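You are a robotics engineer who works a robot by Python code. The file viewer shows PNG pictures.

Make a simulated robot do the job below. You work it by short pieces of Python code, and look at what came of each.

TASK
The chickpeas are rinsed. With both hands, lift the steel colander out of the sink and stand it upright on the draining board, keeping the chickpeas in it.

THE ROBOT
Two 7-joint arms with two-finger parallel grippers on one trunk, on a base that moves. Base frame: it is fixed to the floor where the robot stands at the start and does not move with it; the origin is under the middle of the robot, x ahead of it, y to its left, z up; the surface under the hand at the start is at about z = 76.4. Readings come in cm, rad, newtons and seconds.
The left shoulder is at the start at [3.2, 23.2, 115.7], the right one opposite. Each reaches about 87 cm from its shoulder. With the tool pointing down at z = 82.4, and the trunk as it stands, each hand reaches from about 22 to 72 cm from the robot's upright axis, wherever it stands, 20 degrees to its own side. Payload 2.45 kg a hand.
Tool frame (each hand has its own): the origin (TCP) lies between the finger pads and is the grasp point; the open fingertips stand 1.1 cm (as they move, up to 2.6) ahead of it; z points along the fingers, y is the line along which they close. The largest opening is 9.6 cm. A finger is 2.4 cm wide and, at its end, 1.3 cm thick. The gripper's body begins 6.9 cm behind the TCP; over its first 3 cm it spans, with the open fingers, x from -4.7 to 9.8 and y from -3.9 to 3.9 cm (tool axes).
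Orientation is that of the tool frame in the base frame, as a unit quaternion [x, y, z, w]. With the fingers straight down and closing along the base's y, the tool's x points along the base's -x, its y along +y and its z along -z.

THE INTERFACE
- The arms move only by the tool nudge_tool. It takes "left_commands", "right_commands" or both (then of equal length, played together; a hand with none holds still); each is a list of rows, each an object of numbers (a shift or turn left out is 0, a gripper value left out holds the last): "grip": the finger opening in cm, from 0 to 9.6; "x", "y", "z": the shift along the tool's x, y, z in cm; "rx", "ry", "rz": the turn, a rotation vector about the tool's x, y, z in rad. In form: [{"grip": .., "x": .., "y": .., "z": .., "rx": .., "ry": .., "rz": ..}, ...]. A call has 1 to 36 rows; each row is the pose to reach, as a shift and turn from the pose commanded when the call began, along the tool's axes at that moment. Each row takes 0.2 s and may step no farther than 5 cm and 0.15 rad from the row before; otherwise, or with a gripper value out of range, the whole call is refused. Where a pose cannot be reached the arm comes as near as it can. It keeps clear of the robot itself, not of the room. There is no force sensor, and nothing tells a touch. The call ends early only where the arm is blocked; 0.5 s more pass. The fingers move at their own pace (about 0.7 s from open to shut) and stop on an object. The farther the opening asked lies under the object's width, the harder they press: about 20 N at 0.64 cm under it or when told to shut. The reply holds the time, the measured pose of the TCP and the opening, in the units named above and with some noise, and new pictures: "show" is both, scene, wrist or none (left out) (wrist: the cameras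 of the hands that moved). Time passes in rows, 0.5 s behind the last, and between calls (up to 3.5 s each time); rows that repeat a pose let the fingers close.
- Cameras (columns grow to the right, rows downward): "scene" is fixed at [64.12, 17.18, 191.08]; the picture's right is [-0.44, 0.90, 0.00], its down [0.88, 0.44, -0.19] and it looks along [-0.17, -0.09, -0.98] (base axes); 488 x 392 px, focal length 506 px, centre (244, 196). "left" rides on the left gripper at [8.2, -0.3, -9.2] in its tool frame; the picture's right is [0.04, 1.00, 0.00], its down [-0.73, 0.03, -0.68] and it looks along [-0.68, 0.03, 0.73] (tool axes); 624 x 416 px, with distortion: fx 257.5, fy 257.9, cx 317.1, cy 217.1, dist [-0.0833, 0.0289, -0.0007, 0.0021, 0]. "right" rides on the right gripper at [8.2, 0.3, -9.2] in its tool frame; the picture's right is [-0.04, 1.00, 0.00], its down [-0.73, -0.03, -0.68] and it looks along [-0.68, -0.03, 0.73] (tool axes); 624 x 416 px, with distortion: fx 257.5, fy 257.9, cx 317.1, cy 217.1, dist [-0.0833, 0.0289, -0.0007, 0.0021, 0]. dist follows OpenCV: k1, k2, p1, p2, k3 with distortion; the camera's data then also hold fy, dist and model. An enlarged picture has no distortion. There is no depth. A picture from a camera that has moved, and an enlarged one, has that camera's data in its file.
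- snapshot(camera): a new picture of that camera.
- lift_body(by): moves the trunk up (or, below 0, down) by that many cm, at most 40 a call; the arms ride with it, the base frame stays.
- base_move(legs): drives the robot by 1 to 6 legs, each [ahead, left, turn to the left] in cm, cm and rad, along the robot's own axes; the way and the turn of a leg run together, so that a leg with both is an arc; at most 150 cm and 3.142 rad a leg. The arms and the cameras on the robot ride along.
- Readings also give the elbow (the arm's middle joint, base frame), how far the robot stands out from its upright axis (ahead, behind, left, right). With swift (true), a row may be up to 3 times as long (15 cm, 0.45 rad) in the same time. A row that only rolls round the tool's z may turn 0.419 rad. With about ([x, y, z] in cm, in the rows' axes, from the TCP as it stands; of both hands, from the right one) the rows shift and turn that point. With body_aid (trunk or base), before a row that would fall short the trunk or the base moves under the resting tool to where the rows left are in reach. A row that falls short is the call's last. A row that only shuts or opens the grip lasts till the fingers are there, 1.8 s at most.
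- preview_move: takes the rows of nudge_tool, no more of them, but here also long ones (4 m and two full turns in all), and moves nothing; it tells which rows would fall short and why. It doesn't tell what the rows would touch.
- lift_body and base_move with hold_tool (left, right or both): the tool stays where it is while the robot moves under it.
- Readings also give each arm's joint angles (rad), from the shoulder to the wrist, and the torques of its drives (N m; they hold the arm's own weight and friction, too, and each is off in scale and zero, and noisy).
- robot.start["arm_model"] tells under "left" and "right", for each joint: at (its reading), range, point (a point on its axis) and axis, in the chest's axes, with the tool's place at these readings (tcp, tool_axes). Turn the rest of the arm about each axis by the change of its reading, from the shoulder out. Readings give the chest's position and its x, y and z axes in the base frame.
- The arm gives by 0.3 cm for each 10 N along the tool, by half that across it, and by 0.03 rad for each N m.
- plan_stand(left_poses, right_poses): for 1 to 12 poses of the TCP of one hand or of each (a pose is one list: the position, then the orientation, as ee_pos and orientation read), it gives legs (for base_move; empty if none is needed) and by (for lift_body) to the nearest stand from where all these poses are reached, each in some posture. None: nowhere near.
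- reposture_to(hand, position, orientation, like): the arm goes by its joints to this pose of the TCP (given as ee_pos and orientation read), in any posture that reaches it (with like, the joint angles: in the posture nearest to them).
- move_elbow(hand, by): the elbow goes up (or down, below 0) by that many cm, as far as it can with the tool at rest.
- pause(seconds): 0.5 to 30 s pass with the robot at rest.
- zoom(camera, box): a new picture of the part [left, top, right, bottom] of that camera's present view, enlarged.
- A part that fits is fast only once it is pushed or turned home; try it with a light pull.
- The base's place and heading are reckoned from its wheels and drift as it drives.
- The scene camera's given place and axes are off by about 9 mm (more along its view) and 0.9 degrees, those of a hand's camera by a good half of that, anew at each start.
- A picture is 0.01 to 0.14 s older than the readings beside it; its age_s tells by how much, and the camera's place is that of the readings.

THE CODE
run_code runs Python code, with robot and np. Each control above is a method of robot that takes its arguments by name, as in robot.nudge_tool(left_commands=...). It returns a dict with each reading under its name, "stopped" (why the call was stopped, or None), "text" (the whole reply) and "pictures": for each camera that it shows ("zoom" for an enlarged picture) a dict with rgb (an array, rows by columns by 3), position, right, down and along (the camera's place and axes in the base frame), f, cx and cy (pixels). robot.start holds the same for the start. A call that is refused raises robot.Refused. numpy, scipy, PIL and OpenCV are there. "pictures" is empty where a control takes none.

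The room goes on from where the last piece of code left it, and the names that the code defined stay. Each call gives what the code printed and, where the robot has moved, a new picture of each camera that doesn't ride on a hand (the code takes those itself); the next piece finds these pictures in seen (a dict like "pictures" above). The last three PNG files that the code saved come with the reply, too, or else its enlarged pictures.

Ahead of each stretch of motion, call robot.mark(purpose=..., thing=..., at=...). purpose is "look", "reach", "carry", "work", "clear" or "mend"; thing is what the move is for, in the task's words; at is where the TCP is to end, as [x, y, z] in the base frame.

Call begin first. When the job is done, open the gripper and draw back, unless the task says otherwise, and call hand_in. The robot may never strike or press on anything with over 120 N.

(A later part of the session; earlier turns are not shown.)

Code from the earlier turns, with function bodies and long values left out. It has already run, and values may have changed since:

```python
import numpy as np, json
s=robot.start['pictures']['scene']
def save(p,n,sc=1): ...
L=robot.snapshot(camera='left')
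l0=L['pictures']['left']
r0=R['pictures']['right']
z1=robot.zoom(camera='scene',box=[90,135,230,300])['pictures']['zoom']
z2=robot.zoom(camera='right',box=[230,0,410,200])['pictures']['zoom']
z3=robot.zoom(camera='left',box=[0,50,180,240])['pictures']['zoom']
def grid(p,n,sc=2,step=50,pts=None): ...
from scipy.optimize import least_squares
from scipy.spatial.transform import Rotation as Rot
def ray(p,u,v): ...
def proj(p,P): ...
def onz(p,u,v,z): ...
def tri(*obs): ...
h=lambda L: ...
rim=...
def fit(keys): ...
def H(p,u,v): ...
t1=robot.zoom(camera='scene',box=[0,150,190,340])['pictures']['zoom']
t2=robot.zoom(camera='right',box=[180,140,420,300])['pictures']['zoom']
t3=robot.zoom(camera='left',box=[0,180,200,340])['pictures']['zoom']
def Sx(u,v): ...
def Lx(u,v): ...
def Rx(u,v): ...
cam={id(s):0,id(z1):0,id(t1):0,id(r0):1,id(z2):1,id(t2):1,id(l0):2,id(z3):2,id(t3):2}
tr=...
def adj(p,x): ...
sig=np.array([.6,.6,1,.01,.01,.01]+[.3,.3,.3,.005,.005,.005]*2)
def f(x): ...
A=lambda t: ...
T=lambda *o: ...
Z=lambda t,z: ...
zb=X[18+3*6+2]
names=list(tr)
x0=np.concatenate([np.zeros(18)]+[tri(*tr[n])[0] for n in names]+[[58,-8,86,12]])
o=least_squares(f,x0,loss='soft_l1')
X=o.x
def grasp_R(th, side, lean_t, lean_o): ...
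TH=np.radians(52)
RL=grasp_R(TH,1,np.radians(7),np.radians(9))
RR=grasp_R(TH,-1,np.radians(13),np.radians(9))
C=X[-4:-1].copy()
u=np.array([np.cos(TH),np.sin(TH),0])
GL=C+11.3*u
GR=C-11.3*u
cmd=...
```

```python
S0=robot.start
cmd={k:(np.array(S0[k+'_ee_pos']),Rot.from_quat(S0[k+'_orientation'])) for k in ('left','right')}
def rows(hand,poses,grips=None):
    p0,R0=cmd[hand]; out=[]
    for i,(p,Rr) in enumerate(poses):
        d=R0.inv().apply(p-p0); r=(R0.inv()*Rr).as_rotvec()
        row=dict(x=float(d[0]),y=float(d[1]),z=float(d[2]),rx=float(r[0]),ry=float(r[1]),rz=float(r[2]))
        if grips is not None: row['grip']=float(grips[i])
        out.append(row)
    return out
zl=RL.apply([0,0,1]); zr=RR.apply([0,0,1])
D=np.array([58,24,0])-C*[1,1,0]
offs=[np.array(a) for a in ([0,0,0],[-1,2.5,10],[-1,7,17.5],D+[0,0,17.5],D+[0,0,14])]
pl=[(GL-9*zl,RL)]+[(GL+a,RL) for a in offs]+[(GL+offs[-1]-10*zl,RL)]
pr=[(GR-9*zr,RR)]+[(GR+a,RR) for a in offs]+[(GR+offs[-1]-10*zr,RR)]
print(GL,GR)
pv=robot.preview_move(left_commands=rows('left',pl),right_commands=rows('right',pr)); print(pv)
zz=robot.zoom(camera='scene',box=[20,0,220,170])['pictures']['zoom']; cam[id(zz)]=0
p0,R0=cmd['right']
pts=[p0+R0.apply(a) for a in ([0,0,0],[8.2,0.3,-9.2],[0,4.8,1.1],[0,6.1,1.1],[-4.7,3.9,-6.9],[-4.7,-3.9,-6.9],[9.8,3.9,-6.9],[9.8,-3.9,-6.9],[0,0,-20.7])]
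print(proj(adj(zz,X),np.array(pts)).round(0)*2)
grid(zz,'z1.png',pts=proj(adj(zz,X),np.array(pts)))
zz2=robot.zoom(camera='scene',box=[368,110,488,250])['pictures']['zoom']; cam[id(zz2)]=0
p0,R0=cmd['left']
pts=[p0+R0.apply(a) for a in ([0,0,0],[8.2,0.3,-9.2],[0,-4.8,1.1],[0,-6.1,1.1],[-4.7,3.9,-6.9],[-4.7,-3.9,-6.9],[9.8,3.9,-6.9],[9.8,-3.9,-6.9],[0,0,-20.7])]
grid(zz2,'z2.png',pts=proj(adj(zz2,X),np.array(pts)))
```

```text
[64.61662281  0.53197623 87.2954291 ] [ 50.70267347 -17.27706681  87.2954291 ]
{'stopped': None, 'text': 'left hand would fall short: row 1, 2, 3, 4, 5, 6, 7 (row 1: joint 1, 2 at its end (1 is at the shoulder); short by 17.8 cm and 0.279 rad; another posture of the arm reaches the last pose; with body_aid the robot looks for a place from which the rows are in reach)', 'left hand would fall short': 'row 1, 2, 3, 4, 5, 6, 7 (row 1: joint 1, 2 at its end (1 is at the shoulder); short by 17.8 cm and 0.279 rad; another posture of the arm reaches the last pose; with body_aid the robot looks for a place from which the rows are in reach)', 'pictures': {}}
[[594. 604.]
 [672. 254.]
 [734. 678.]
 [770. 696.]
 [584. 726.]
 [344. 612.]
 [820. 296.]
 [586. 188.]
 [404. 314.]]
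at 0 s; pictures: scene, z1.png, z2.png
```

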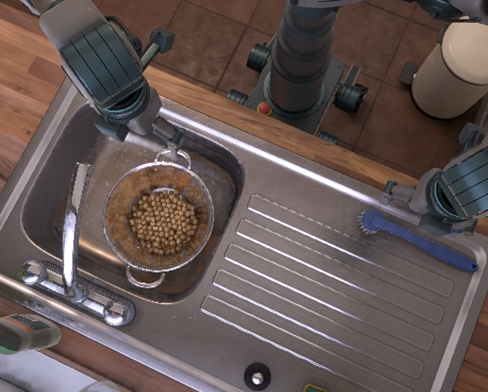

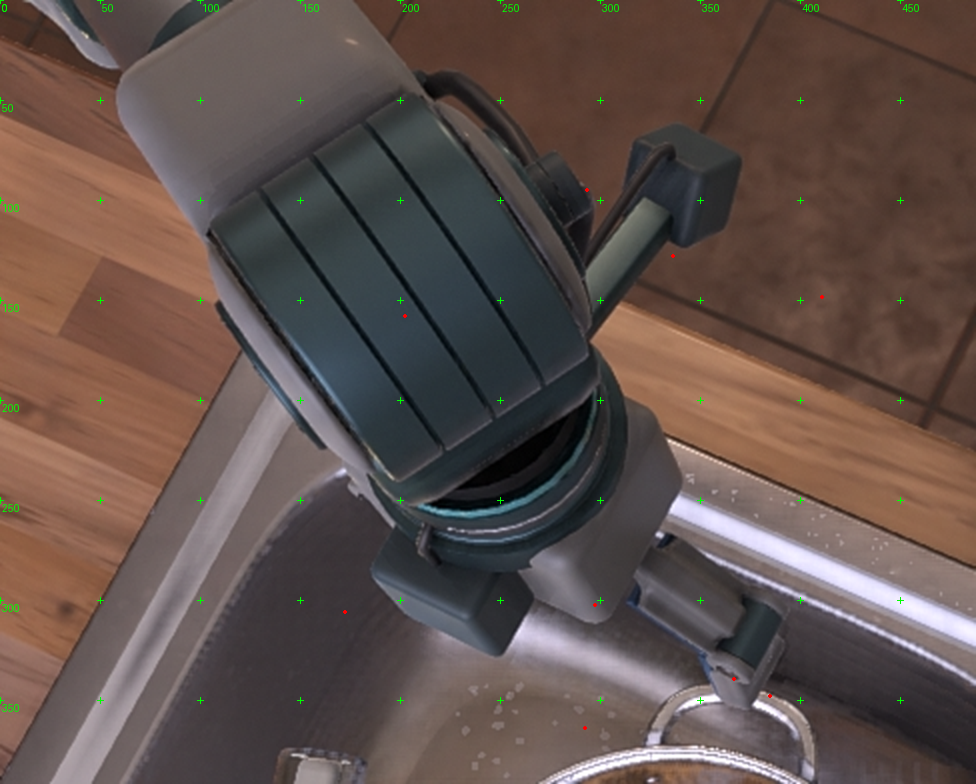

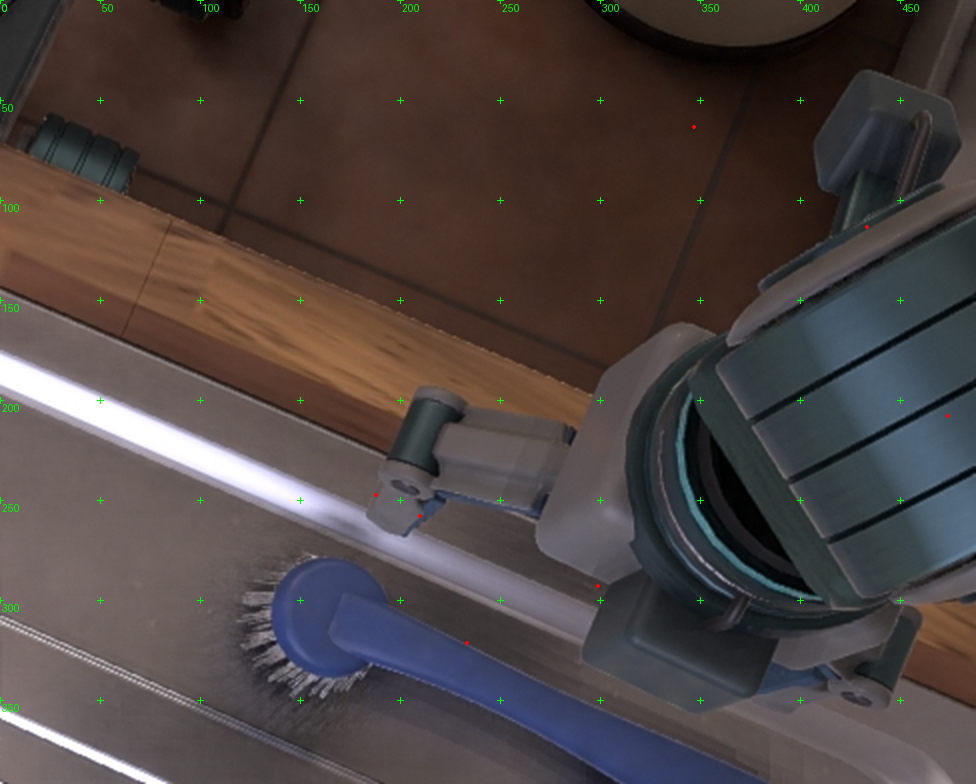

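```python
AM=S0['arm_model']
chest=(np.array(S0['chest position']),np.array(S0['chest axes']).T)
def fk(hand,q,full=False):
    m=AM[hand]; Rm=np.eye(3); t=np.zeros(3); pts=[]
    for i in range(7):
        a=np.array(m['axis'][i]); a=a/np.linalg.norm(a); p=np.array(m['point'][i])
        pts.append(Rm@p+t)
        Ri=Rot.from_rotvec(a*(q[i]-m['at'][i])).as_matrix()
        t=t+Rm@(p-Ri@p); Rm=Rm@Ri
    P=chest[0]+chest[1]@(Rm@np.array(m['tcp'])+t); Rt=chest[1]@Rm@np.array(m['tool_axes']).T
    if full: return P,Rot.from_matrix(Rt),[chest[0]+chest[1]@p for p in pts]
    return P,Rot.from_matrix(Rt)
qL=np.array(S0['left_joint angles']); qR=np.array(S0['right_joint angles'])
print(fk('left',qL)[0],fk('left',qL)[1].as_quat(),fk('right',qR)[0])
def ik(hand,P,Rt,q0,w=0.02):
    lo,hi=np.array(AM[hand]['range']).T
    def f(q):
        p,r=fk(hand,q); return np.concatenate([p-P,20*(r*Rt.inv()).as_rotvec(),w*(q-q0)])
    o=least_squares(f,np.clip(q0,lo+.06,hi-.06),bounds=(lo+.05,hi-.05)); return o.x,np.linalg.norm(o.fun[:6])
rng=np.random.default_rng(0); lo,hi=np.array(AM['left']['range']).T
sols=[]
for i in range(60):
    q,e=ik('left',GL,RL,rng.uniform(lo,hi))
    if e<.05: sols.append(q)
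sols.sort(key=lambda q:np.abs(q-qL).sum())
for q in sols[::2]: print(q.round(2),fk('left',q,True)[2][3].round(0),np.abs(q-qL).sum().round(1))
q=qR
for P,Rt in pr:
    q,e=ik('right',P,Rt,q); print('R',q.round(2),round(e,2),fk('right',q,True)[2][3].round(0))
print(robot.plan_stand(left_poses=[list(p)+list(r.as_quat()) for p,r in pl],right_poses=[list(p)+list(r.as_quat()) for p,r in pr]))
```

```text
[ 41.553966    33.47519664 116.62153312] [-1.19213738e-03  9.99996539e-01  9.00012896e-05  2.34355063e-03] [ 49.23176574  -8.39199044 121.39222489]
[ 1.28 -0.09 -0.77  0.6   0.87 -1.59 -0.15] [ 36.  18. 106.] 8.7
[ 1.26 -0.12 -0.67  0.6   0.76 -1.62 -0.17] [ 36.  17. 106.] 8.8
[ 1.21 -0.2  -0.34  0.6   0.42 -1.68 -0.26] [ 35.  15. 105.] 9.0
[ 1.2  -0.24 -0.21  0.6   0.29 -1.69 -0.3 ] [ 34.  14. 105.] 9.1
[ 1.52 -0.   -1.65  0.6   1.74 -1.33 -0.07] [ 37.  20. 112.] 9.1
[ 1.19 -0.31 -0.    0.6   0.07 -1.7  -0.37] [ 34.  13. 105.] 9.2
[ 1.74 -0.13 -2.52  0.6  -0.47  1.1   2.89] [ 37.  17. 117.] 16.5
[ 1.7  -0.09 -2.33  0.6  -0.68  1.14  2.95] [ 37.  18. 116.] 16.5
[ 1.2  -0.23 -0.25  0.6  -2.81  1.69  2.86] [ 35.  15. 105.] 16.7
[ 1.2  -0.23 -0.25  0.6  -2.81  1.69  2.86] [ 35.  15. 105.] 16.7
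R [ 1.61  0.8  -1.55  2.03 -1.84  1.51 -1.22] 0.0 [ 29. -46. 115.]
R [ 1.48  0.75 -1.63  1.9  -1.99  1.36 -1.26] 0.0 [ 30. -44. 111.]
R [ 1.64  0.71 -1.54  1.96 -1.82  1.53 -1.22] 0.0 [ 31. -43. 116.]
R [ 1.76  0.58 -1.47  1.87 -1.68  1.65 -1.18] 0.0 [ 33. -39. 120.]
R [ 1.78 -0.16 -1.5   1.19 -1.72  1.63 -1.12] 0.0 [ 36. -15. 121.]
R [ 1.73 -0.15 -1.54  1.22 -1.75  1.59 -1.09] 0.0 [ 36. -15. 119.]
R [ 1.88 -0.16 -1.42  1.22 -1.65  1.72 -1.08] 0.0 [ 35. -15. 125.]
{'stopped': None, 'text': 'legs: [[0.0, 7.5, 0.0], [0.0, 0.0, -0.262]]\nby: 0.0', 'legs': [[0.0, 7.5, 0.0], [0.0, 0.0, -0.262]], 'by': 0.0, 'pictures': {}}
at 0 s; pictures: scene
```

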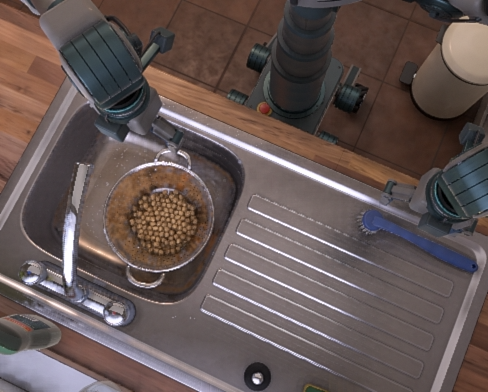

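```python
q=np.array([1.6,0.1,-1.5,.7,1.6,-1.5,0])
for P,Rt in pl:
    q,e=ik('left',P,Rt,q); pts=fk('left',q,True)[2]; print('L',P.round(1),q.round(2),round(e,2),pts[3].round(0),np.linalg.norm(pts[5]-pts[1]).round(1))
for i in range(len(pl)):
    p,r=pl[i]; print(i,robot.plan_stand(left_poses=[list(p)+list(r.as_quat())])['text'].replace('\n',' '), '|', robot.plan_stand(right_poses=[list(pr[i][0])+list(pr[i][1].as_quat())])['text'].replace('\n',' '))
for Pm in ([58,14,108],[52,22,112],[60,8,105]):
  for q0 in ([1.7,0.3,-1.5,1,1.6,-1.5,0],[1.2,0.1,-.6,1,.8,-1.7,0]):
    qt,e=ik('left',np.array(Pm,float),RL,np.array(q0)); print(Pm,qt.round(2),e.round(2))
    for a in np.linspace(0,1,7):
        p,r,pts=fk('left',qL+(qt-qL)*a,True); print('   ',p.round(0),r.apply([0,0,1]).round(2),pts[3].round(0),pts[5].round(0))
```

```text
L [64.6  2.3 96.1] [ 1.6   0.08 -1.47  0.73  1.64 -1.5  -0.01] 0.0 [ 38.  23. 115.] 63.8
L [64.6  0.5 87.3] [ 1.48 -0.   -1.5   0.6   1.59 -1.37 -0.07] 0.0 [ 37.  20. 111.] 64.8
L [63.6  3.  97.3] [ 1.61  0.14 -1.46  0.85  1.64 -1.51  0.05] 0.0 [ 37.  25. 116.] 62.7
L [ 63.6   7.5 104.8] [ 1.72  0.23 -1.42  0.88  1.69 -1.63  0.02] 0.0 [ 37.  28. 119.] 62.4
L [ 65.   32.9 104.8] [ 1.73  0.55 -1.43  0.7   1.68 -1.73 -0.47] 0.0 [ 34.  39. 119.] 64.1
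L [ 65.   32.9 101.3] [ 1.67  0.57 -1.43  0.75  1.67 -1.67 -0.46] 0.0 [ 33.  39. 117.] 63.6
L [ 65.   34.9 111.1] [ 1.85  0.45 -1.44  0.44  1.66 -1.84 -0.61] 0.0 [ 34.  36. 123.] 65.7
0 legs: [[0.0, -7.5, 0.0], [0.0, 0.0, -0.262]] by: -10.0 | legs: [] by: 0.0
1 legs: [[0.0, -7.5, 0.0], [0.0, 0.0, -0.262]] by: -20.0 | legs: [] by: 0.0
2 legs: [[0.0, -7.5, 0.0], [0.0, 0.0, -0.262]] by: -10.0 | legs: [] by: 0.0
3 legs: [[0.0, -7.5, 0.0], [0.0, 0.0, -0.262]] by: 0.0 | legs: [] by: 0.0
4 legs: [[0.0, 7.5, 0.0], [0.0, 0.0, -0.262]] by: 0.0 | legs: [[0.0, 7.5, 0.0]] by: 0.0
5 legs: [[0.0, 7.5, 0.0], [0.0, 0.0, -0.262]] by: 0.0 | legs: [[0.0, 7.5, 0.0]] by: 0.0
6 legs: [[0.0, 7.5, 0.0], [0.0, 0.0, -0.262]] by: 10.0 | legs: [[0.0, 7.5, 0.0]] by: 0.0
[58, 14, 108] [ 1.77  0.51 -1.43  1.28  1.77 -1.67  0.15] 0.0
    [ 42.  33. 117.] [ 0.  0. -1.] [ 14.  50. 135.] [ 41.  33. 137.]
    [ 40.  46. 116.] [ 0.12 -0.17 -0.98] [  7.  55. 128.] [ 37.  49. 136.]
    [ 40.  50. 109.] [ 0.18 -0.38 -0.91] [  5.  58. 119.] [ 36.  58. 128.]
    [ 44.  46. 103.] [ 0.15 -0.56 -0.82] [ 10.  57. 111.] [ 41.  58. 119.]
    [ 50.  36. 100.] [ 0.03 -0.62 -0.78] [ 19.  53. 108.] [ 50.  49. 116.]
    [ 55.  24. 103.] [-0.07 -0.5  -0.86] [ 29.  46. 112.] [ 57.  34. 120.]
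    [ 58.  14. 108.] [ 0.   -0.2  -0.98] [ 34.  38. 121.] [ 58.  18. 128.]
[58, 14, 108] [ 1.49  0.41 -0.92  1.28  1.4  -1.96  0.16] 0.0
    [ 42.  33. 117.] [ 0.  0. -1.] [ 14.  50. 135.] [ 41.  33. 137.]
    [ 40.  46. 116.] [ 0.13 -0.12 -0.98] [  7.  55. 128.] [ 37.  49. 137.]
    [ 39.  52. 110.] [ 0.18 -0.29 -0.94] [  6.  58. 118.] [ 35.  58. 129.]
    [ 43.  50. 103.] [ 0.15 -0.45 -0.88] [ 10.  56. 109.] [ 40.  59. 121.]
    [49. 40. 99.] [ 0.05 -0.52 -0.85] [ 19.  52. 105.] [ 48.  51. 117.]
    [ 55.  27. 102.] [-0.04 -0.44 -0.9 ] [ 29.  44. 106.] [ 56.  36. 120.]
    [ 58.  14. 108.] [ 0.   -0.2  -0.98] [ 35.  35. 113.] [ 58.  18. 128.]
[52, 22, 112] [ 1.84  0.78 -1.4   1.54  1.86 -1.75  0.18] 0.0
    [ 42.  33. 117.] [ 0.  0. -1.] [ 14.  50. 135.] [ 41.  33. 137.]
    [ 39.  44. 117.] [ 0.1  -0.13 -0.99] [  7.  55. 130.] [ 37.  47. 137.]
    [ 38.  49. 112.] [ 0.15 -0.31 -0.94] [  4.  57. 122.] [ 35.  55. 132.]
    [ 40.  46. 107.] [ 0.14 -0.47 -0.87] [  8.  57. 115.] [ 38.  56. 125.]
    [ 45.  39. 105.] [ 0.05 -0.54 -0.84] [ 15.  55. 111.] [ 44.  50. 123.]
    [ 50.  30. 107.] [-0.03 -0.45 -0.89] [ 23.  51. 114.] [ 50.  39. 126.]
    [ 52.  22. 112.] [ 0.   -0.2  -0.98] [ 29.  45. 122.] [ 52.  26. 132.]
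[52, 22, 112] [ 1.59  0.71 -1.01  1.54  1.66 -1.96  0.22] 0.0
    [ 42.  33. 117.] [ 0.  0. -1.] [ 14.  50. 135.] [ 41.  33. 137.]
    [ 39.  44. 117.] [ 0.1  -0.1  -0.99] [  7.  55. 129.] [ 37.  46. 137.]
    [ 37.  49. 113.] [ 0.14 -0.26 -0.96] [  5.  57. 121.] [ 35.  55. 132.]
    [ 40.  48. 108.] [ 0.12 -0.4  -0.91] [  8.  57. 114.] [ 37.  56. 126.]
    [ 45.  41. 105.] [ 0.05 -0.48 -0.88] [ 15.  55. 109.] [ 43.  51. 123.]
    [ 49.  32. 107.] [-0.02 -0.41 -0.91] [ 24.  50. 110.] [ 50.  40. 126.]
    [ 52.  22. 112.] [ 0.   -0.2  -0.98] [ 31.  44. 116.] [ 52.  26. 132.]
[60, 8, 105] [ 1.73  0.35 -1.45  1.14  1.73 -1.61  0.16] 0.0
    [ 42.  33. 117.] [ 0.  0. -1.] [ 14.  50. 135.] [ 41.  33. 137.]
    [ 40.  47. 115.] [ 0.14 -0.2  -0.97] [  7.  55. 127.] [ 37.  51. 135.]
    [ 41.  51. 107.] [ 0.2  -0.42 -0.88] [  6.  58. 117.] [ 36.  60. 125.]
    [46. 46. 99.] [ 0.15 -0.61 -0.78] [ 12.  56. 109.] [ 43.  58. 115.]
    [53. 33. 97.] [ 0.01 -0.66 -0.75] [ 22.  50. 106.] [ 53.  47. 112.]
    [58. 19. 99.] [-0.1  -0.52 -0.85] [ 31.  42. 110.] [ 60.  30. 117.]
    [ 60.   8. 105.] [ 0.   -0.2  -0.98] [ 36.  32. 119.] [ 60.  12. 125.]
[60, 8, 105] [ 1.42  0.21 -0.82  1.14  1.2  -1.96  0.12] 0.0
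    [ 42.  33. 117.] [ 0.  0. -1.] [ 14.  50. 135.] [ 41.  33. 137.]
    [ 40.  47. 116.] [ 0.15 -0.13 -0.98] [  7.  56. 127.] [ 37.  50. 136.]
    [ 40.  54. 108.] [ 0.21 -0.29 -0.93] [  6.  58. 116.] [ 36.  60. 127.]
    [44. 51. 99.] [ 0.17 -0.46 -0.87] [ 11.  55. 106.] [ 41.  60. 117.]
    [52. 39. 95.] [ 0.05 -0.54 -0.84] [ 21.  49. 101.] [ 51.  50. 112.]
    [58. 24. 98.] [-0.05 -0.45 -0.89] [ 31.  40. 103.] [ 59.  33. 116.]
    [ 60.   8. 105.] [ 0.   -0.2  -0.98] [ 37.  28. 111.] [ 60.  12. 125.]
at 0 s; pictures: scene
```

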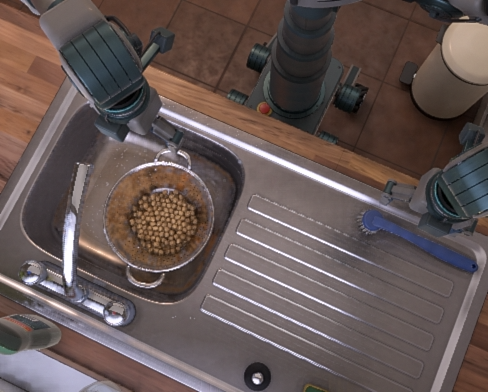

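```python
print('wheels',[Z(Sx(*a),6) for a in [(590,240),(820,345),(645,140),(875,240)]],'wall foot',Z(Sx(1190,295),0),Z(Sx(1215,245),0))
ch0=chest
def plan(TH,dest,dy,lt=(7,13),lo_=(9,9),yaw=0):
    global chest
    Rz=Rot.from_rotvec([0,0,yaw]).as_matrix()
    chest=(Rz@ch0[0]+[0,dy,0],Rz@ch0[1])
    TH=np.radians(TH); u=np.array([np.cos(TH),np.sin(TH),0])
    RL=grasp_R(TH,1,np.radians(lt[0]),np.radians(lo_[0])); RR=grasp_R(TH,-1,np.radians(lt[1]),np.radians(lo_[1]))
    D=np.array([*dest,0])-C*[1,1,0]
    offs=[np.array(a) for a in ([0,0,0],[-1,7,17.5],D+[0,0,17.5],D+[0,0,14])]
    for hand,G,Rt,q in (('left',C+11.3*u,RL,np.array([1.6,0.1,-1.5,.7,1.6,-1.5,0])),('right',C-11.3*u,RR,qR)):
        zt=Rt.apply([0,0,1])
        for P in [G-9*zt]+[G+a for a in offs]+[G+offs[-1]-8*zt]:
            q,e=ik(hand,P,Rt,q); pts=fk(hand,q,True)[2]; print(hand[0],P.round(1),q.round(2),round(e,2),pts[3].round(0),np.linalg.norm(pts[5]-pts[1]).round(1))
    chest=ch0
plan(54,(55.3,22),-6)
q=np.array([1.5,0,-1.5,.035,1.5,-1.5,0])
for j in (.035,.2,.4,.6,.8):
    q[3]=j; pts=fk('left',q,True)[2]; print(j,np.linalg.norm(pts[5]-pts[1]))
```

```text
wheels [array([ -2.32, -23.08,   6.  ]), array([-2.48, 16.1 ,  6.  ]), array([-21.18, -22.76,   6.  ]), array([-21.72,  16.7 ,   6.  ])] wall foot [-37.83  65.13   0.  ] [-47.42  65.64   0.  ]
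l [64.2  2.5 96.1] [ 1.59  0.26 -1.46  0.91  1.64 -1.5   0.03] 0.0 [ 37.  23. 115.] 61.9
l [64.3  0.8 87.3] [ 1.47  0.2  -1.5   0.83  1.59 -1.37 -0.01] 0.0 [ 37.  21. 110.] 62.9
l [ 63.3   7.8 104.8] [ 1.71  0.38 -1.42  0.98  1.7  -1.64  0.01] 0.0 [ 36.  27. 119.] 61.0
l [ 61.9  31.1 104.8] [ 1.72  0.72 -1.42  0.9   1.69 -1.73 -0.41] 0.0 [ 31.  38. 119.] 62.1
l [ 61.9  31.1 101.3] [ 1.66  0.74 -1.43  0.93  1.69 -1.67 -0.4 ] 0.0 [ 30.  38. 117.] 61.7
l [ 61.9  32.7 109.1] [ 1.8   0.69 -1.42  0.78  1.68 -1.82 -0.47] 0.0 [ 31.  37. 121.] 63.3
r [ 48.6 -17.4  96. ] [ 1.61  0.64 -1.55  1.97 -1.85  1.53 -1.16] 0.0 [ 32. -47. 115.] 41.6
r [ 51.  -17.5  87.3] [ 1.48  0.61 -1.64  1.84 -2.    1.39 -1.21] 0.0 [ 33. -46. 111.] 44.8
r [ 50.  -10.5 104.8] [ 1.75  0.42 -1.46  1.78 -1.7   1.66 -1.15] 0.0 [ 35. -40. 120.] 46.3
r [ 48.7  12.9 104.8] [ 1.78 -0.26 -1.49  1.14 -1.72  1.64 -1.11] 0.0 [ 35. -18. 121.] 58.8
r [ 48.7  12.9 101.3] [ 1.73 -0.25 -1.53  1.17 -1.76  1.59 -1.08] 0.0 [ 35. -18. 119.] 58.4
r [ 46.5  12.9 109. ] [ 1.85 -0.26 -1.43  1.18 -1.68  1.7  -1.07] 0.0 [ 35. -18. 123.] 58.2
0.035 66.09157946173677
0.2 66.27270072478674
0.4 65.88888111863027
0.6 64.84774930773628
0.8 63.15976600994323
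at 0 s; pictures: none, as the robot has not moved
```

```python
TH=np.radians(54); u=np.array([np.cos(TH),np.sin(TH),0])
RL=grasp_R(TH,1,np.radians(7),np.radians(9)); RR=grasp_R(TH,-1,np.radians(13),np.radians(9))
zl=RL.apply([0,0,1]); zr=RR.apply([0,0,1])
GL=C+11.3*u; GR=C-11.3*u
robot.mark(purpose='reach',thing='steel colander',at=[float(a) for a in GL])
b=robot.base_move(legs=[[0,-6,0]]); print(b['text'])
def upd(r):
    global chest
    chest=(np.array(r['chest position']),np.array(r['chest axes']).T)
upd(b)
Pm=np.array([54,14,112.])
qt,e=ik('left',Pm,RL,np.array([1.8,0.6,-1.42,1.3,1.75,-1.7,0.1])); print(qt.round(2),e)
for a in np.linspace(0,1,7):
    p,r,pts=fk('left',np.array(b['left_joint angles'])*(1-a)+qt*a,True); print('   ',p.round(0),r.apply([0,0,1]).round(2),pts[3].round(0),pts[5].round(0))
if b['stopped'] is None and abs(b['robot x, y, heading'][1]+5.8)<1.5:
    r1=robot.reposture_to(hand='left',position=[float(a) for a in Pm],orientation=[float(a) for a in RL.as_quat()],like=[float(a) for a in qt]); print(r1['text']); upd(r1)
    l1=robot.snapshot(camera='left')['pictures']['left']; r1p=robot.snapshot(camera='right')['pictures']['right']
    save(l1,'l.png',1.6); save(r1p,'r.png',1.6)
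```

```text
t: 1.6
left_ee_pos: [42.15, 27.17, 116.11]
left_orientation: [-0.001, 1.0, -0.001, 0.0]
left_opening: 9.59
left_joint angles: [-0.368, 2.211, 0.714, 1.829, 2.173, -1.59, 0.623]
left_joint torques: [11.78, 8.36, 7.85, -3.35, 0.01, 0.05, -0.05]
left_elbow: [14.57, 43.39, 134.74]
right_ee_pos: [49.91, -14.49, 121.0]
right_orientation: [0.0, 1.0, -0.001, -0.002]
right_opening: 9.6
right_joint angles: [2.039, 0.377, -1.4, 1.365, -1.239, 1.948, -2.054]
right_joint torques: [19.38, -0.93, 7.03, -3.25, -0.06, 0.09, -0.03]
right_elbow: [32.91, -39.07, 129.62]
trunk travel left (down, up): [-32.5, 24.2]
robot x, y, heading: [-0.28, -5.98, 0.002]
stands out: [55.0, 27.7, 58.0, 40.2]
chest position: [1.71, -5.89, 115.73]
chest axes: [[0.9982, 0.0, -0.0605], [-0.0001, 1.0, -0.0019], [0.0605, 0.002, 0.9982]]
[ 1.83  0.71 -1.39  1.46  1.83 -1.75  0.2 ] 6.9043294629250045e-06
    [ 42.  27. 117.] [ 0.  0. -1.] [ 14.  44. 135.] [ 42.  27. 137.]
    [ 39.  38. 117.] [ 0.11 -0.14 -0.98] [  7.  49. 130.] [ 37.  41. 137.]
    [ 38.  43. 112.] [ 0.17 -0.33 -0.93] [  5.  51. 121.] [ 35.  50. 131.]
    [ 42.  40. 106.] [ 0.15 -0.5  -0.86] [  9.  51. 114.] [ 39.  51. 124.]
    [ 47.  32. 105.] [ 0.05 -0.56 -0.83] [ 16.  49. 111.] [ 46.  44. 122.]
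    [ 52.  22. 107.] [-0.03 -0.47 -0.88] [ 25.  44. 114.] [ 52.  32. 125.]
    [ 54.  14. 112.] [ 0.01 -0.2  -0.98] [ 31.  37. 122.] [ 54.  18. 132.]
t: 7.2
left_ee_pos: [53.97, 14.04, 112.0]
left_orientation: [0.301, 0.948, -0.094, 0.034]
left_opening: 9.59
left_joint angles: [1.859, 0.717, -1.422, 1.482, 1.855, -1.73, 0.215]
left_joint torques: [19.65, -1.93, 8.99, -0.11, 0.18, 0.12, -0.06]
left_elbow: [30.01, 37.41, 122.61]
right_ee_pos: [49.93, -14.43, 121.05]
right_orientation: [-0.001, 1.0, -0.001, -0.002]
right_opening: 9.6
right_joint angles: [2.044, 0.372, -1.401, 1.365, -1.236, 1.948, -2.051]
right_joint torques: [20.05, -0.55, 6.91, -4.34, -0.17, 0.21, -0.05]
right_elbow: [33.18, -38.91, 129.55]
trunk travel left (down, up): [-32.5, 24.2]
robot x, y, heading: [0.05, -6.21, 0.002]
stands out: [59.2, 27.8, 51.0, 40.2]
chest position: [1.82, -5.99, 115.57]
chest axes: [[0.9981, 0.0003, -0.0616], [-0.0003, 1.0, -0.0009], [0.0616, 0.001, 0.9981]]
at 7 s; pictures: scene, l.png, r.png
```

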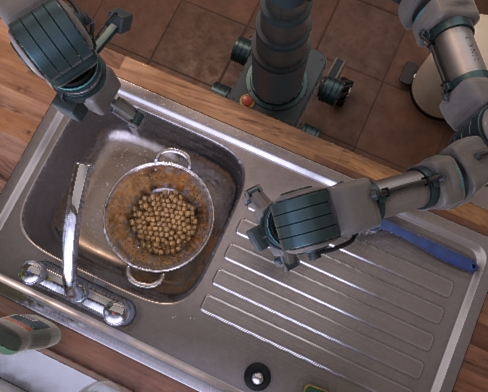

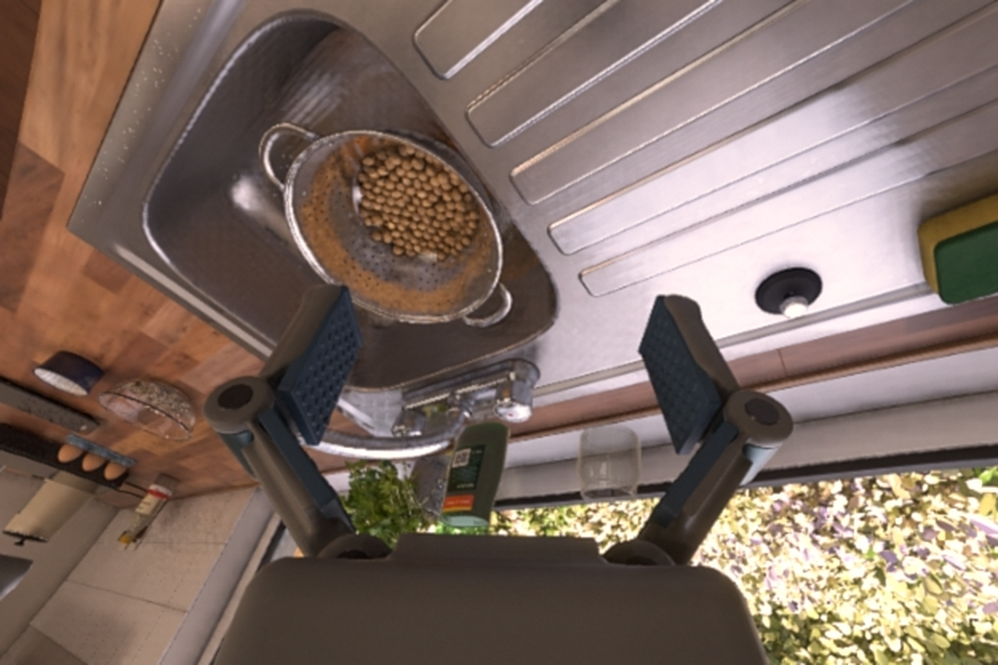

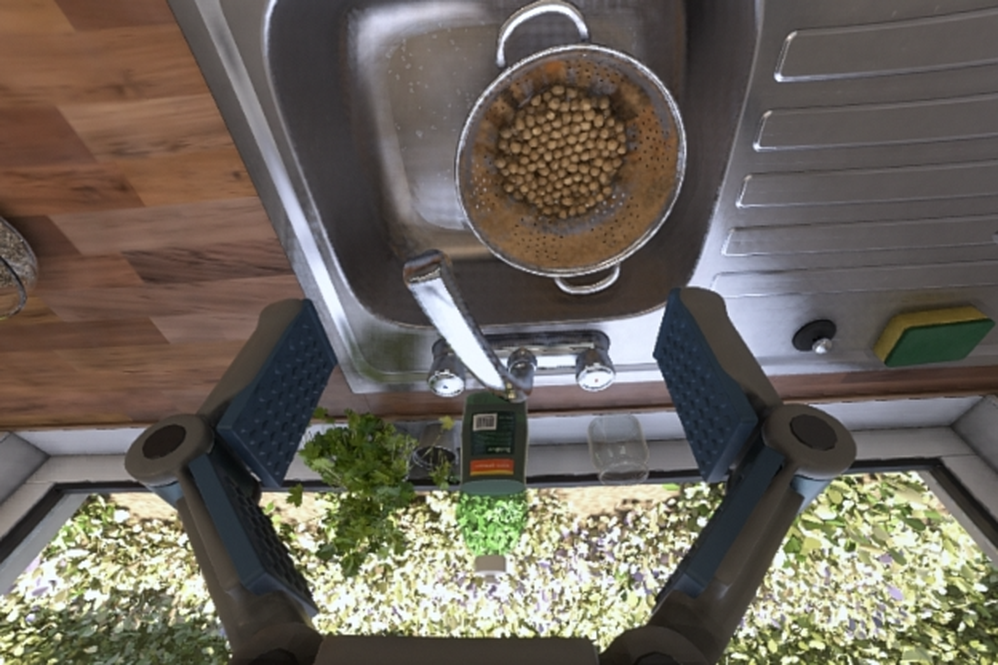

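```python
fl=robot.zoom(camera='left',box=[120,150,510,330])['pictures']['zoom']
fr=robot.zoom(camera='right',box=[70,160,550,330])['pictures']['zoom']
cl=robot.zoom(camera='left',box=[150,40,380,280])['pictures']['zoom']
grid(fl,'z1.png',step=0);grid(fr,'z2.png',step=0);grid(cl,'z3.png',step=0)
print(fl['rgb'].shape,fr['rgb'].shape,cl['rgb'].shape)
```

```text
(414, 624, 3) (414, 624, 3) (414, 624, 3)
at 7 s; pictures: z1.png, z2.png, z3.png
```

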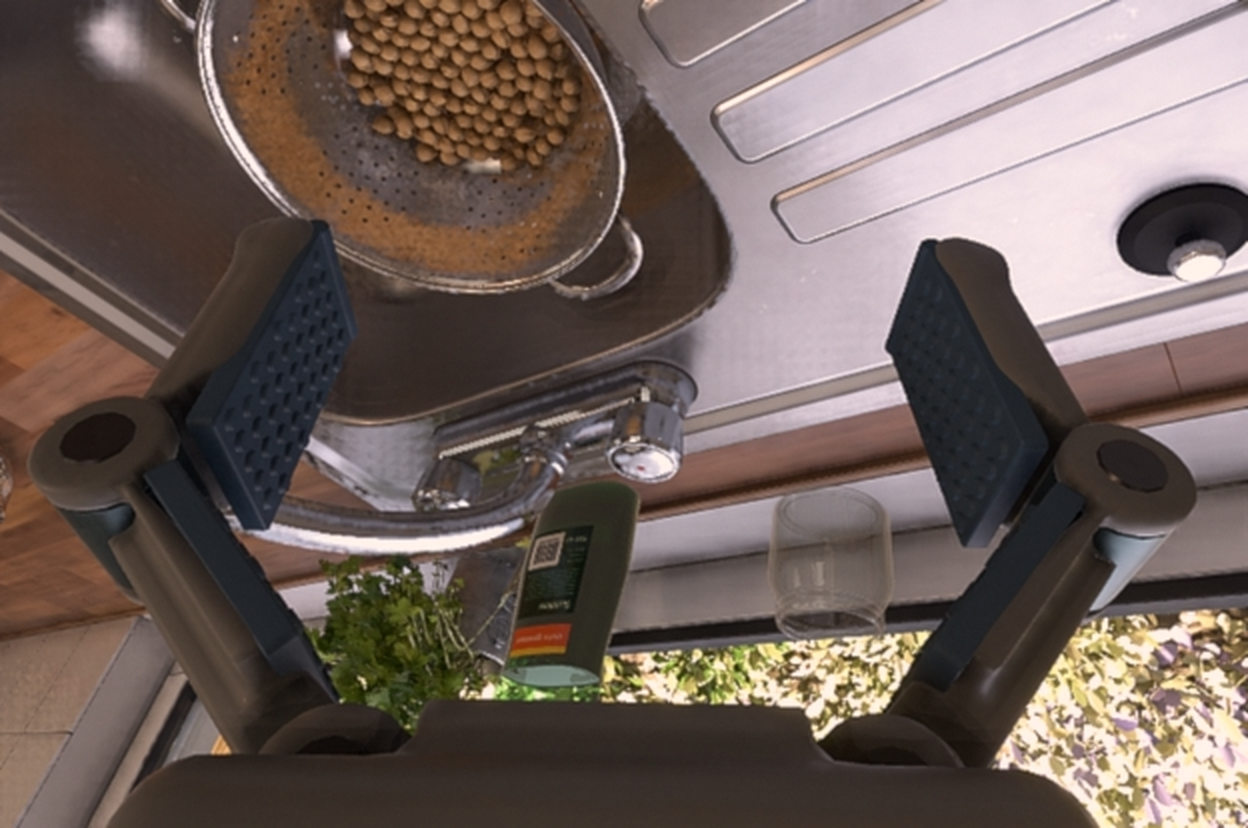

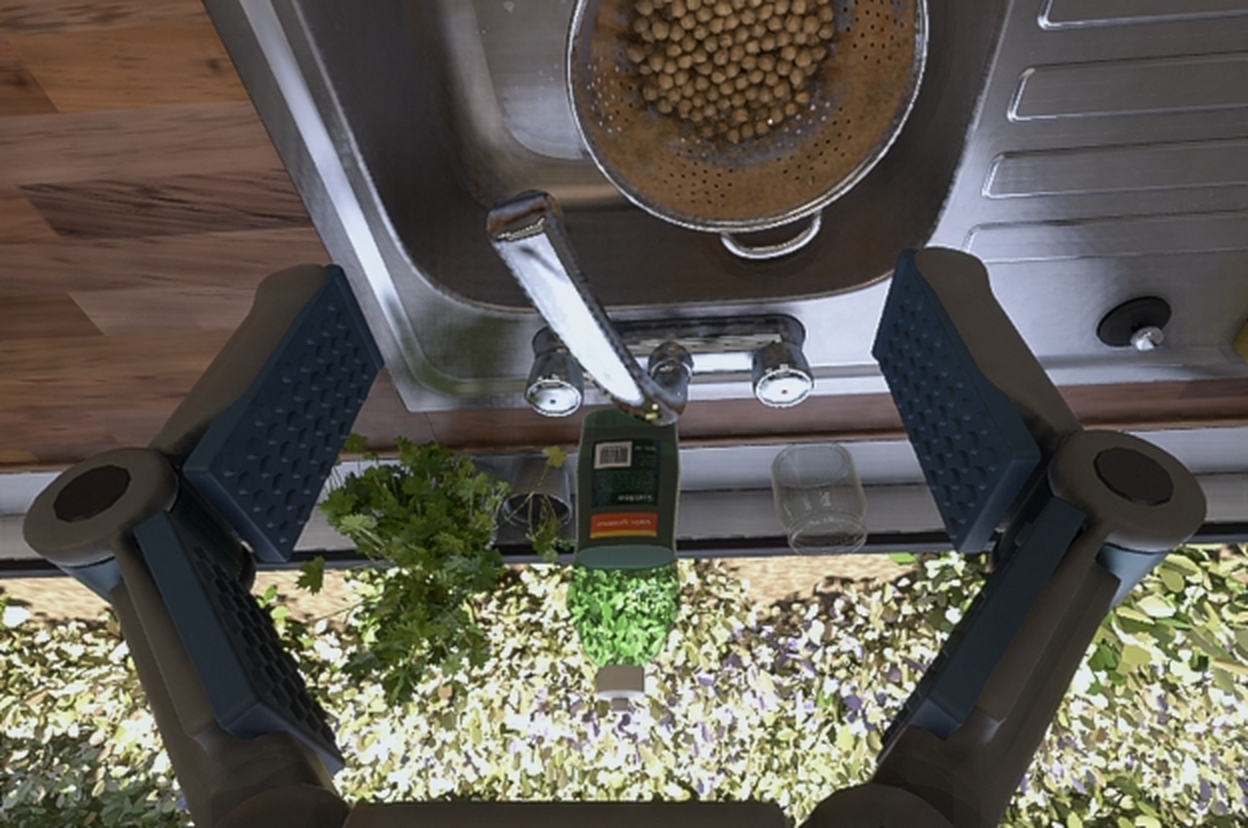

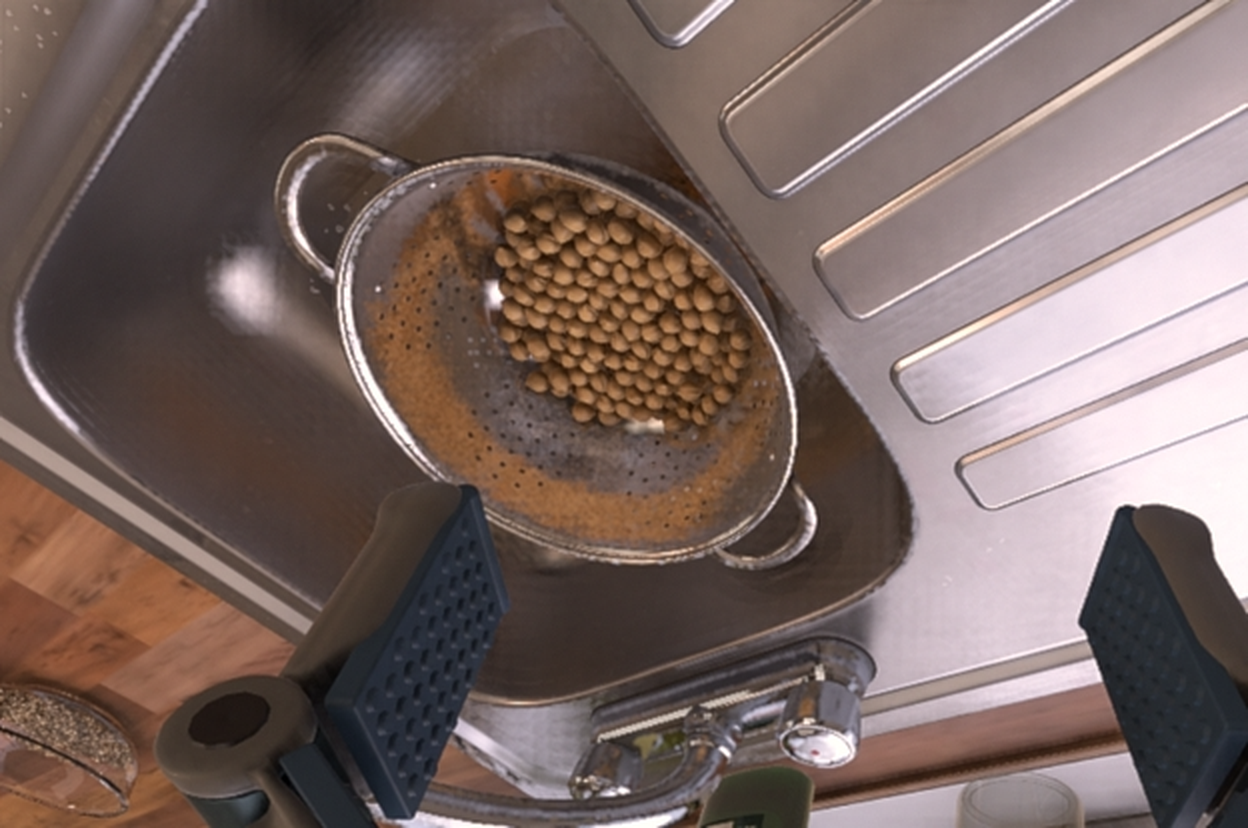

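```python
for p_ in (l1,fl,cl): cam[id(p_)]=2
for p_ in (r1p,fr): cam[id(p_)]=1
def adj(p,x):
    c=cam[id(p)]; q=dict(p); B=np.stack([p['right'],p['down'],p['along']],1)
    Rm=B@Rot.from_rotvec(x[c*6+3:c*6+6]).as_matrix()
    q['position']=np.array(p['position'])+B@x[c*6:c*6+3]
    q['right'],q['down'],q['along']=Rm.T
    return q
def tp(r,h): return np.array(r[h+'_ee_pos']),Rot.from_quat(r[h+'_orientation'])
def R1(u,v): return (r1p,u/1.6-.5,v/1.6-.5)
def L1(u,v): return (l1,u/1.6-.5,v/1.6-.5)
tr['spark']+= [H(cl,378,288)]; tr['spark2']+=[H(cl,433,185)]; tr['drop2']+=[H(cl,772,457)]
tr['red']+=[H(cl,816,751),H(fr,784,391)]; tr['blue']+=[H(fr,552,399)]
tr['r2a']+=[H(cl,724,113)]; tr['r2b']+=[H(cl,776,195)]; tr['r3b']+=[H(cl,856,317)]; tr['r4a']+=[H(cl,894,368)]
tr['plug']+=[H(fl,1197,264),H(fr,1147,338)]
rim[3]=(cl,h([(335,290),(490,154),(799,430),(650,564),(380,425),(365,208),(650,205),(760,318),(760,522),(530,543)]))
rim[4]=(fr,h([(565,60),(740,231),(928,40),(610,183),(865,180),(580,130),(910,115)]))
# finger features: (name, sign y, obs)
FF=[('tipn',-1,H(fl,327,222),'left'),('tipn',1,H(fl,923,242),'left'),('tipf',-1,H(fl,357,333),'left'),('tipf',1,H(fl,886,347),'left'),
('basef',-1,H(fl,266,528),'left'),('basef',1,H(fl,964,545),'left'),('piv',-1,H(fl,98,437),'left'),('piv',1,H(fl,1132,466),'left'),
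('tipn',-1,H(fr,340,267),'right'),('tipn',1,H(fr,901,252),'right'),('tipf',-1,H(fr,384,364),'right'),('tipf',1,H(fr,872,353),'right'),
('basef',-1,H(fr,287,561),'right'),('basef',1,H(fr,958,551),'right'),('piv',-1,H(fr,92,493),'right'),('piv',1,H(fr,1133,476),'right')]
names=list(tr)
sig=np.array([.6,.6,1,.01,.01,.01]+[.4,.4,.6,.005,.005,.005]*2)
def f(x):
    r=list(x[:18]/sig)
    for i,n in enumerate(names):
        P=x[18+3*i:21+3*i]
        for p,u,v in tr[n]:
            o,d=ray(adj(p,x),u,v); e=(P-o)-d*((P-o)@d); r+=list(e/0.15)
    c=x[-4:]
    for k in rim:
        p,Ls=rim[k]; q=adj(p,x)
        for u,v in Ls:
            P=onz(q,u,v,c[2]); r.append((np.hypot(P[0]-c[0],P[1]-c[1])-c[3])/0.15)
    w,zt,w2,zb,xp,yp,zp=x[-11:-4]
    r+=[(w-1.1)/.2,(zt-1.1)/.3,(w2-1.1)/.15]
    for n,sg,(p,u,v),hd in FF:
        loc={'tipn':[w,4.8*sg,zt],'tipf':[-w,4.8*sg,zt],'basef':[-w2,4.8*sg,zb],'piv':[xp,yp*sg,zp]}[n]
        p0,R0=tp(r1,hd); P=p0+R0.apply(loc)
        o,d=ray(adj(p,x),u,v); e=(P-o)-d*((P-o)@d); r+=list(e/0.05)
    return np.array(r)
x0=np.concatenate([np.zeros(18)]+[tri(*tr[n])[0] for n in names]+[[1.1,1.1,1.1,-2.5,1.2,6,-3],[58,-8,86,12]])
o=least_squares(f,x0,loss='soft_l1'); X=o.x
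print(X[:18].reshape(3,6).round(3),'finger',X[-11:-4].round(2),'rim',X[-4:].round(2),np.sqrt(np.mean(o.fun**2)))
for i,n in enumerate(names): print(n,X[18+3*i:21+3*i].round(2))
print('spout tip top -y',T(H(t1,312,55),H(t2,108,195),H(fr,490,235)),'+y',T(H(t1,375,65),H(t2,222,160),H(fr,548,210)))
print('nozzle',T(H(t2,215,97),H(fr,535,190)))
def circ(c,r,n=72): a=np.linspace(0,2*np.pi,n,endpoint=False); return np.stack([c[0]+r*np.cos(a),c[1]+r*np.sin(a),c[2]+0*a],1)
grid(cl,'z1.png',step=0,pts=proj(adj(cl,X),circ(X[-4:-1],X[-1])))
grid(fr,'z2.png',step=0,pts=proj(adj(fr,X),circ(X[-4:-1],X[-1])))
```

```text
[[-5.030e-01 -8.000e-03  2.590e-01  4.000e-03 -1.600e-02  4.000e-03]
 [ 3.730e-01 -1.310e-01  1.354e+00  3.000e-03  1.000e-03 -4.000e-03]
 [ 3.750e-01  1.780e-01 -3.660e-01  3.000e-03 -1.300e-02  2.000e-03]] finger [ 1.18  0.84  0.88 -3.5   1.41  5.94 -3.86] rim [57.86 -8.17 87.35 11.59] 0.5302341134140667
spark [ 49.1  -14.07  85.15]
spark2 [47.37 -7.2  85.03]
drop2 [66.6  -2.31 85.03]
red [78.02 -4.76 96.35]
blue [ 78.57 -22.59  96.35]
r1a [45.73  7.92 90.31]
r1b [48.72  7.99 90.52]
r2a [51.21  8.1  90.23]
r2b [54.27  8.18 90.32]
r3b [59.66  8.3  90.45]
r4a [62.24  8.4  90.33]
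plug [76.95 23.86 92.51]
brushhole [40.01 52.22 91.91]
spout tip top -y (array([ 57.28, -21.13, 106.03]), [0.08, 0.12, 0.05]) +y (array([ 56.47, -18.54, 105.82]), [0.04, 0.21, 0.21])
nozzle (array([ 56.33, -19.29, 103.84]), [0.03, 0.03])
at 7 s; pictures: z1.png, z2.png
```

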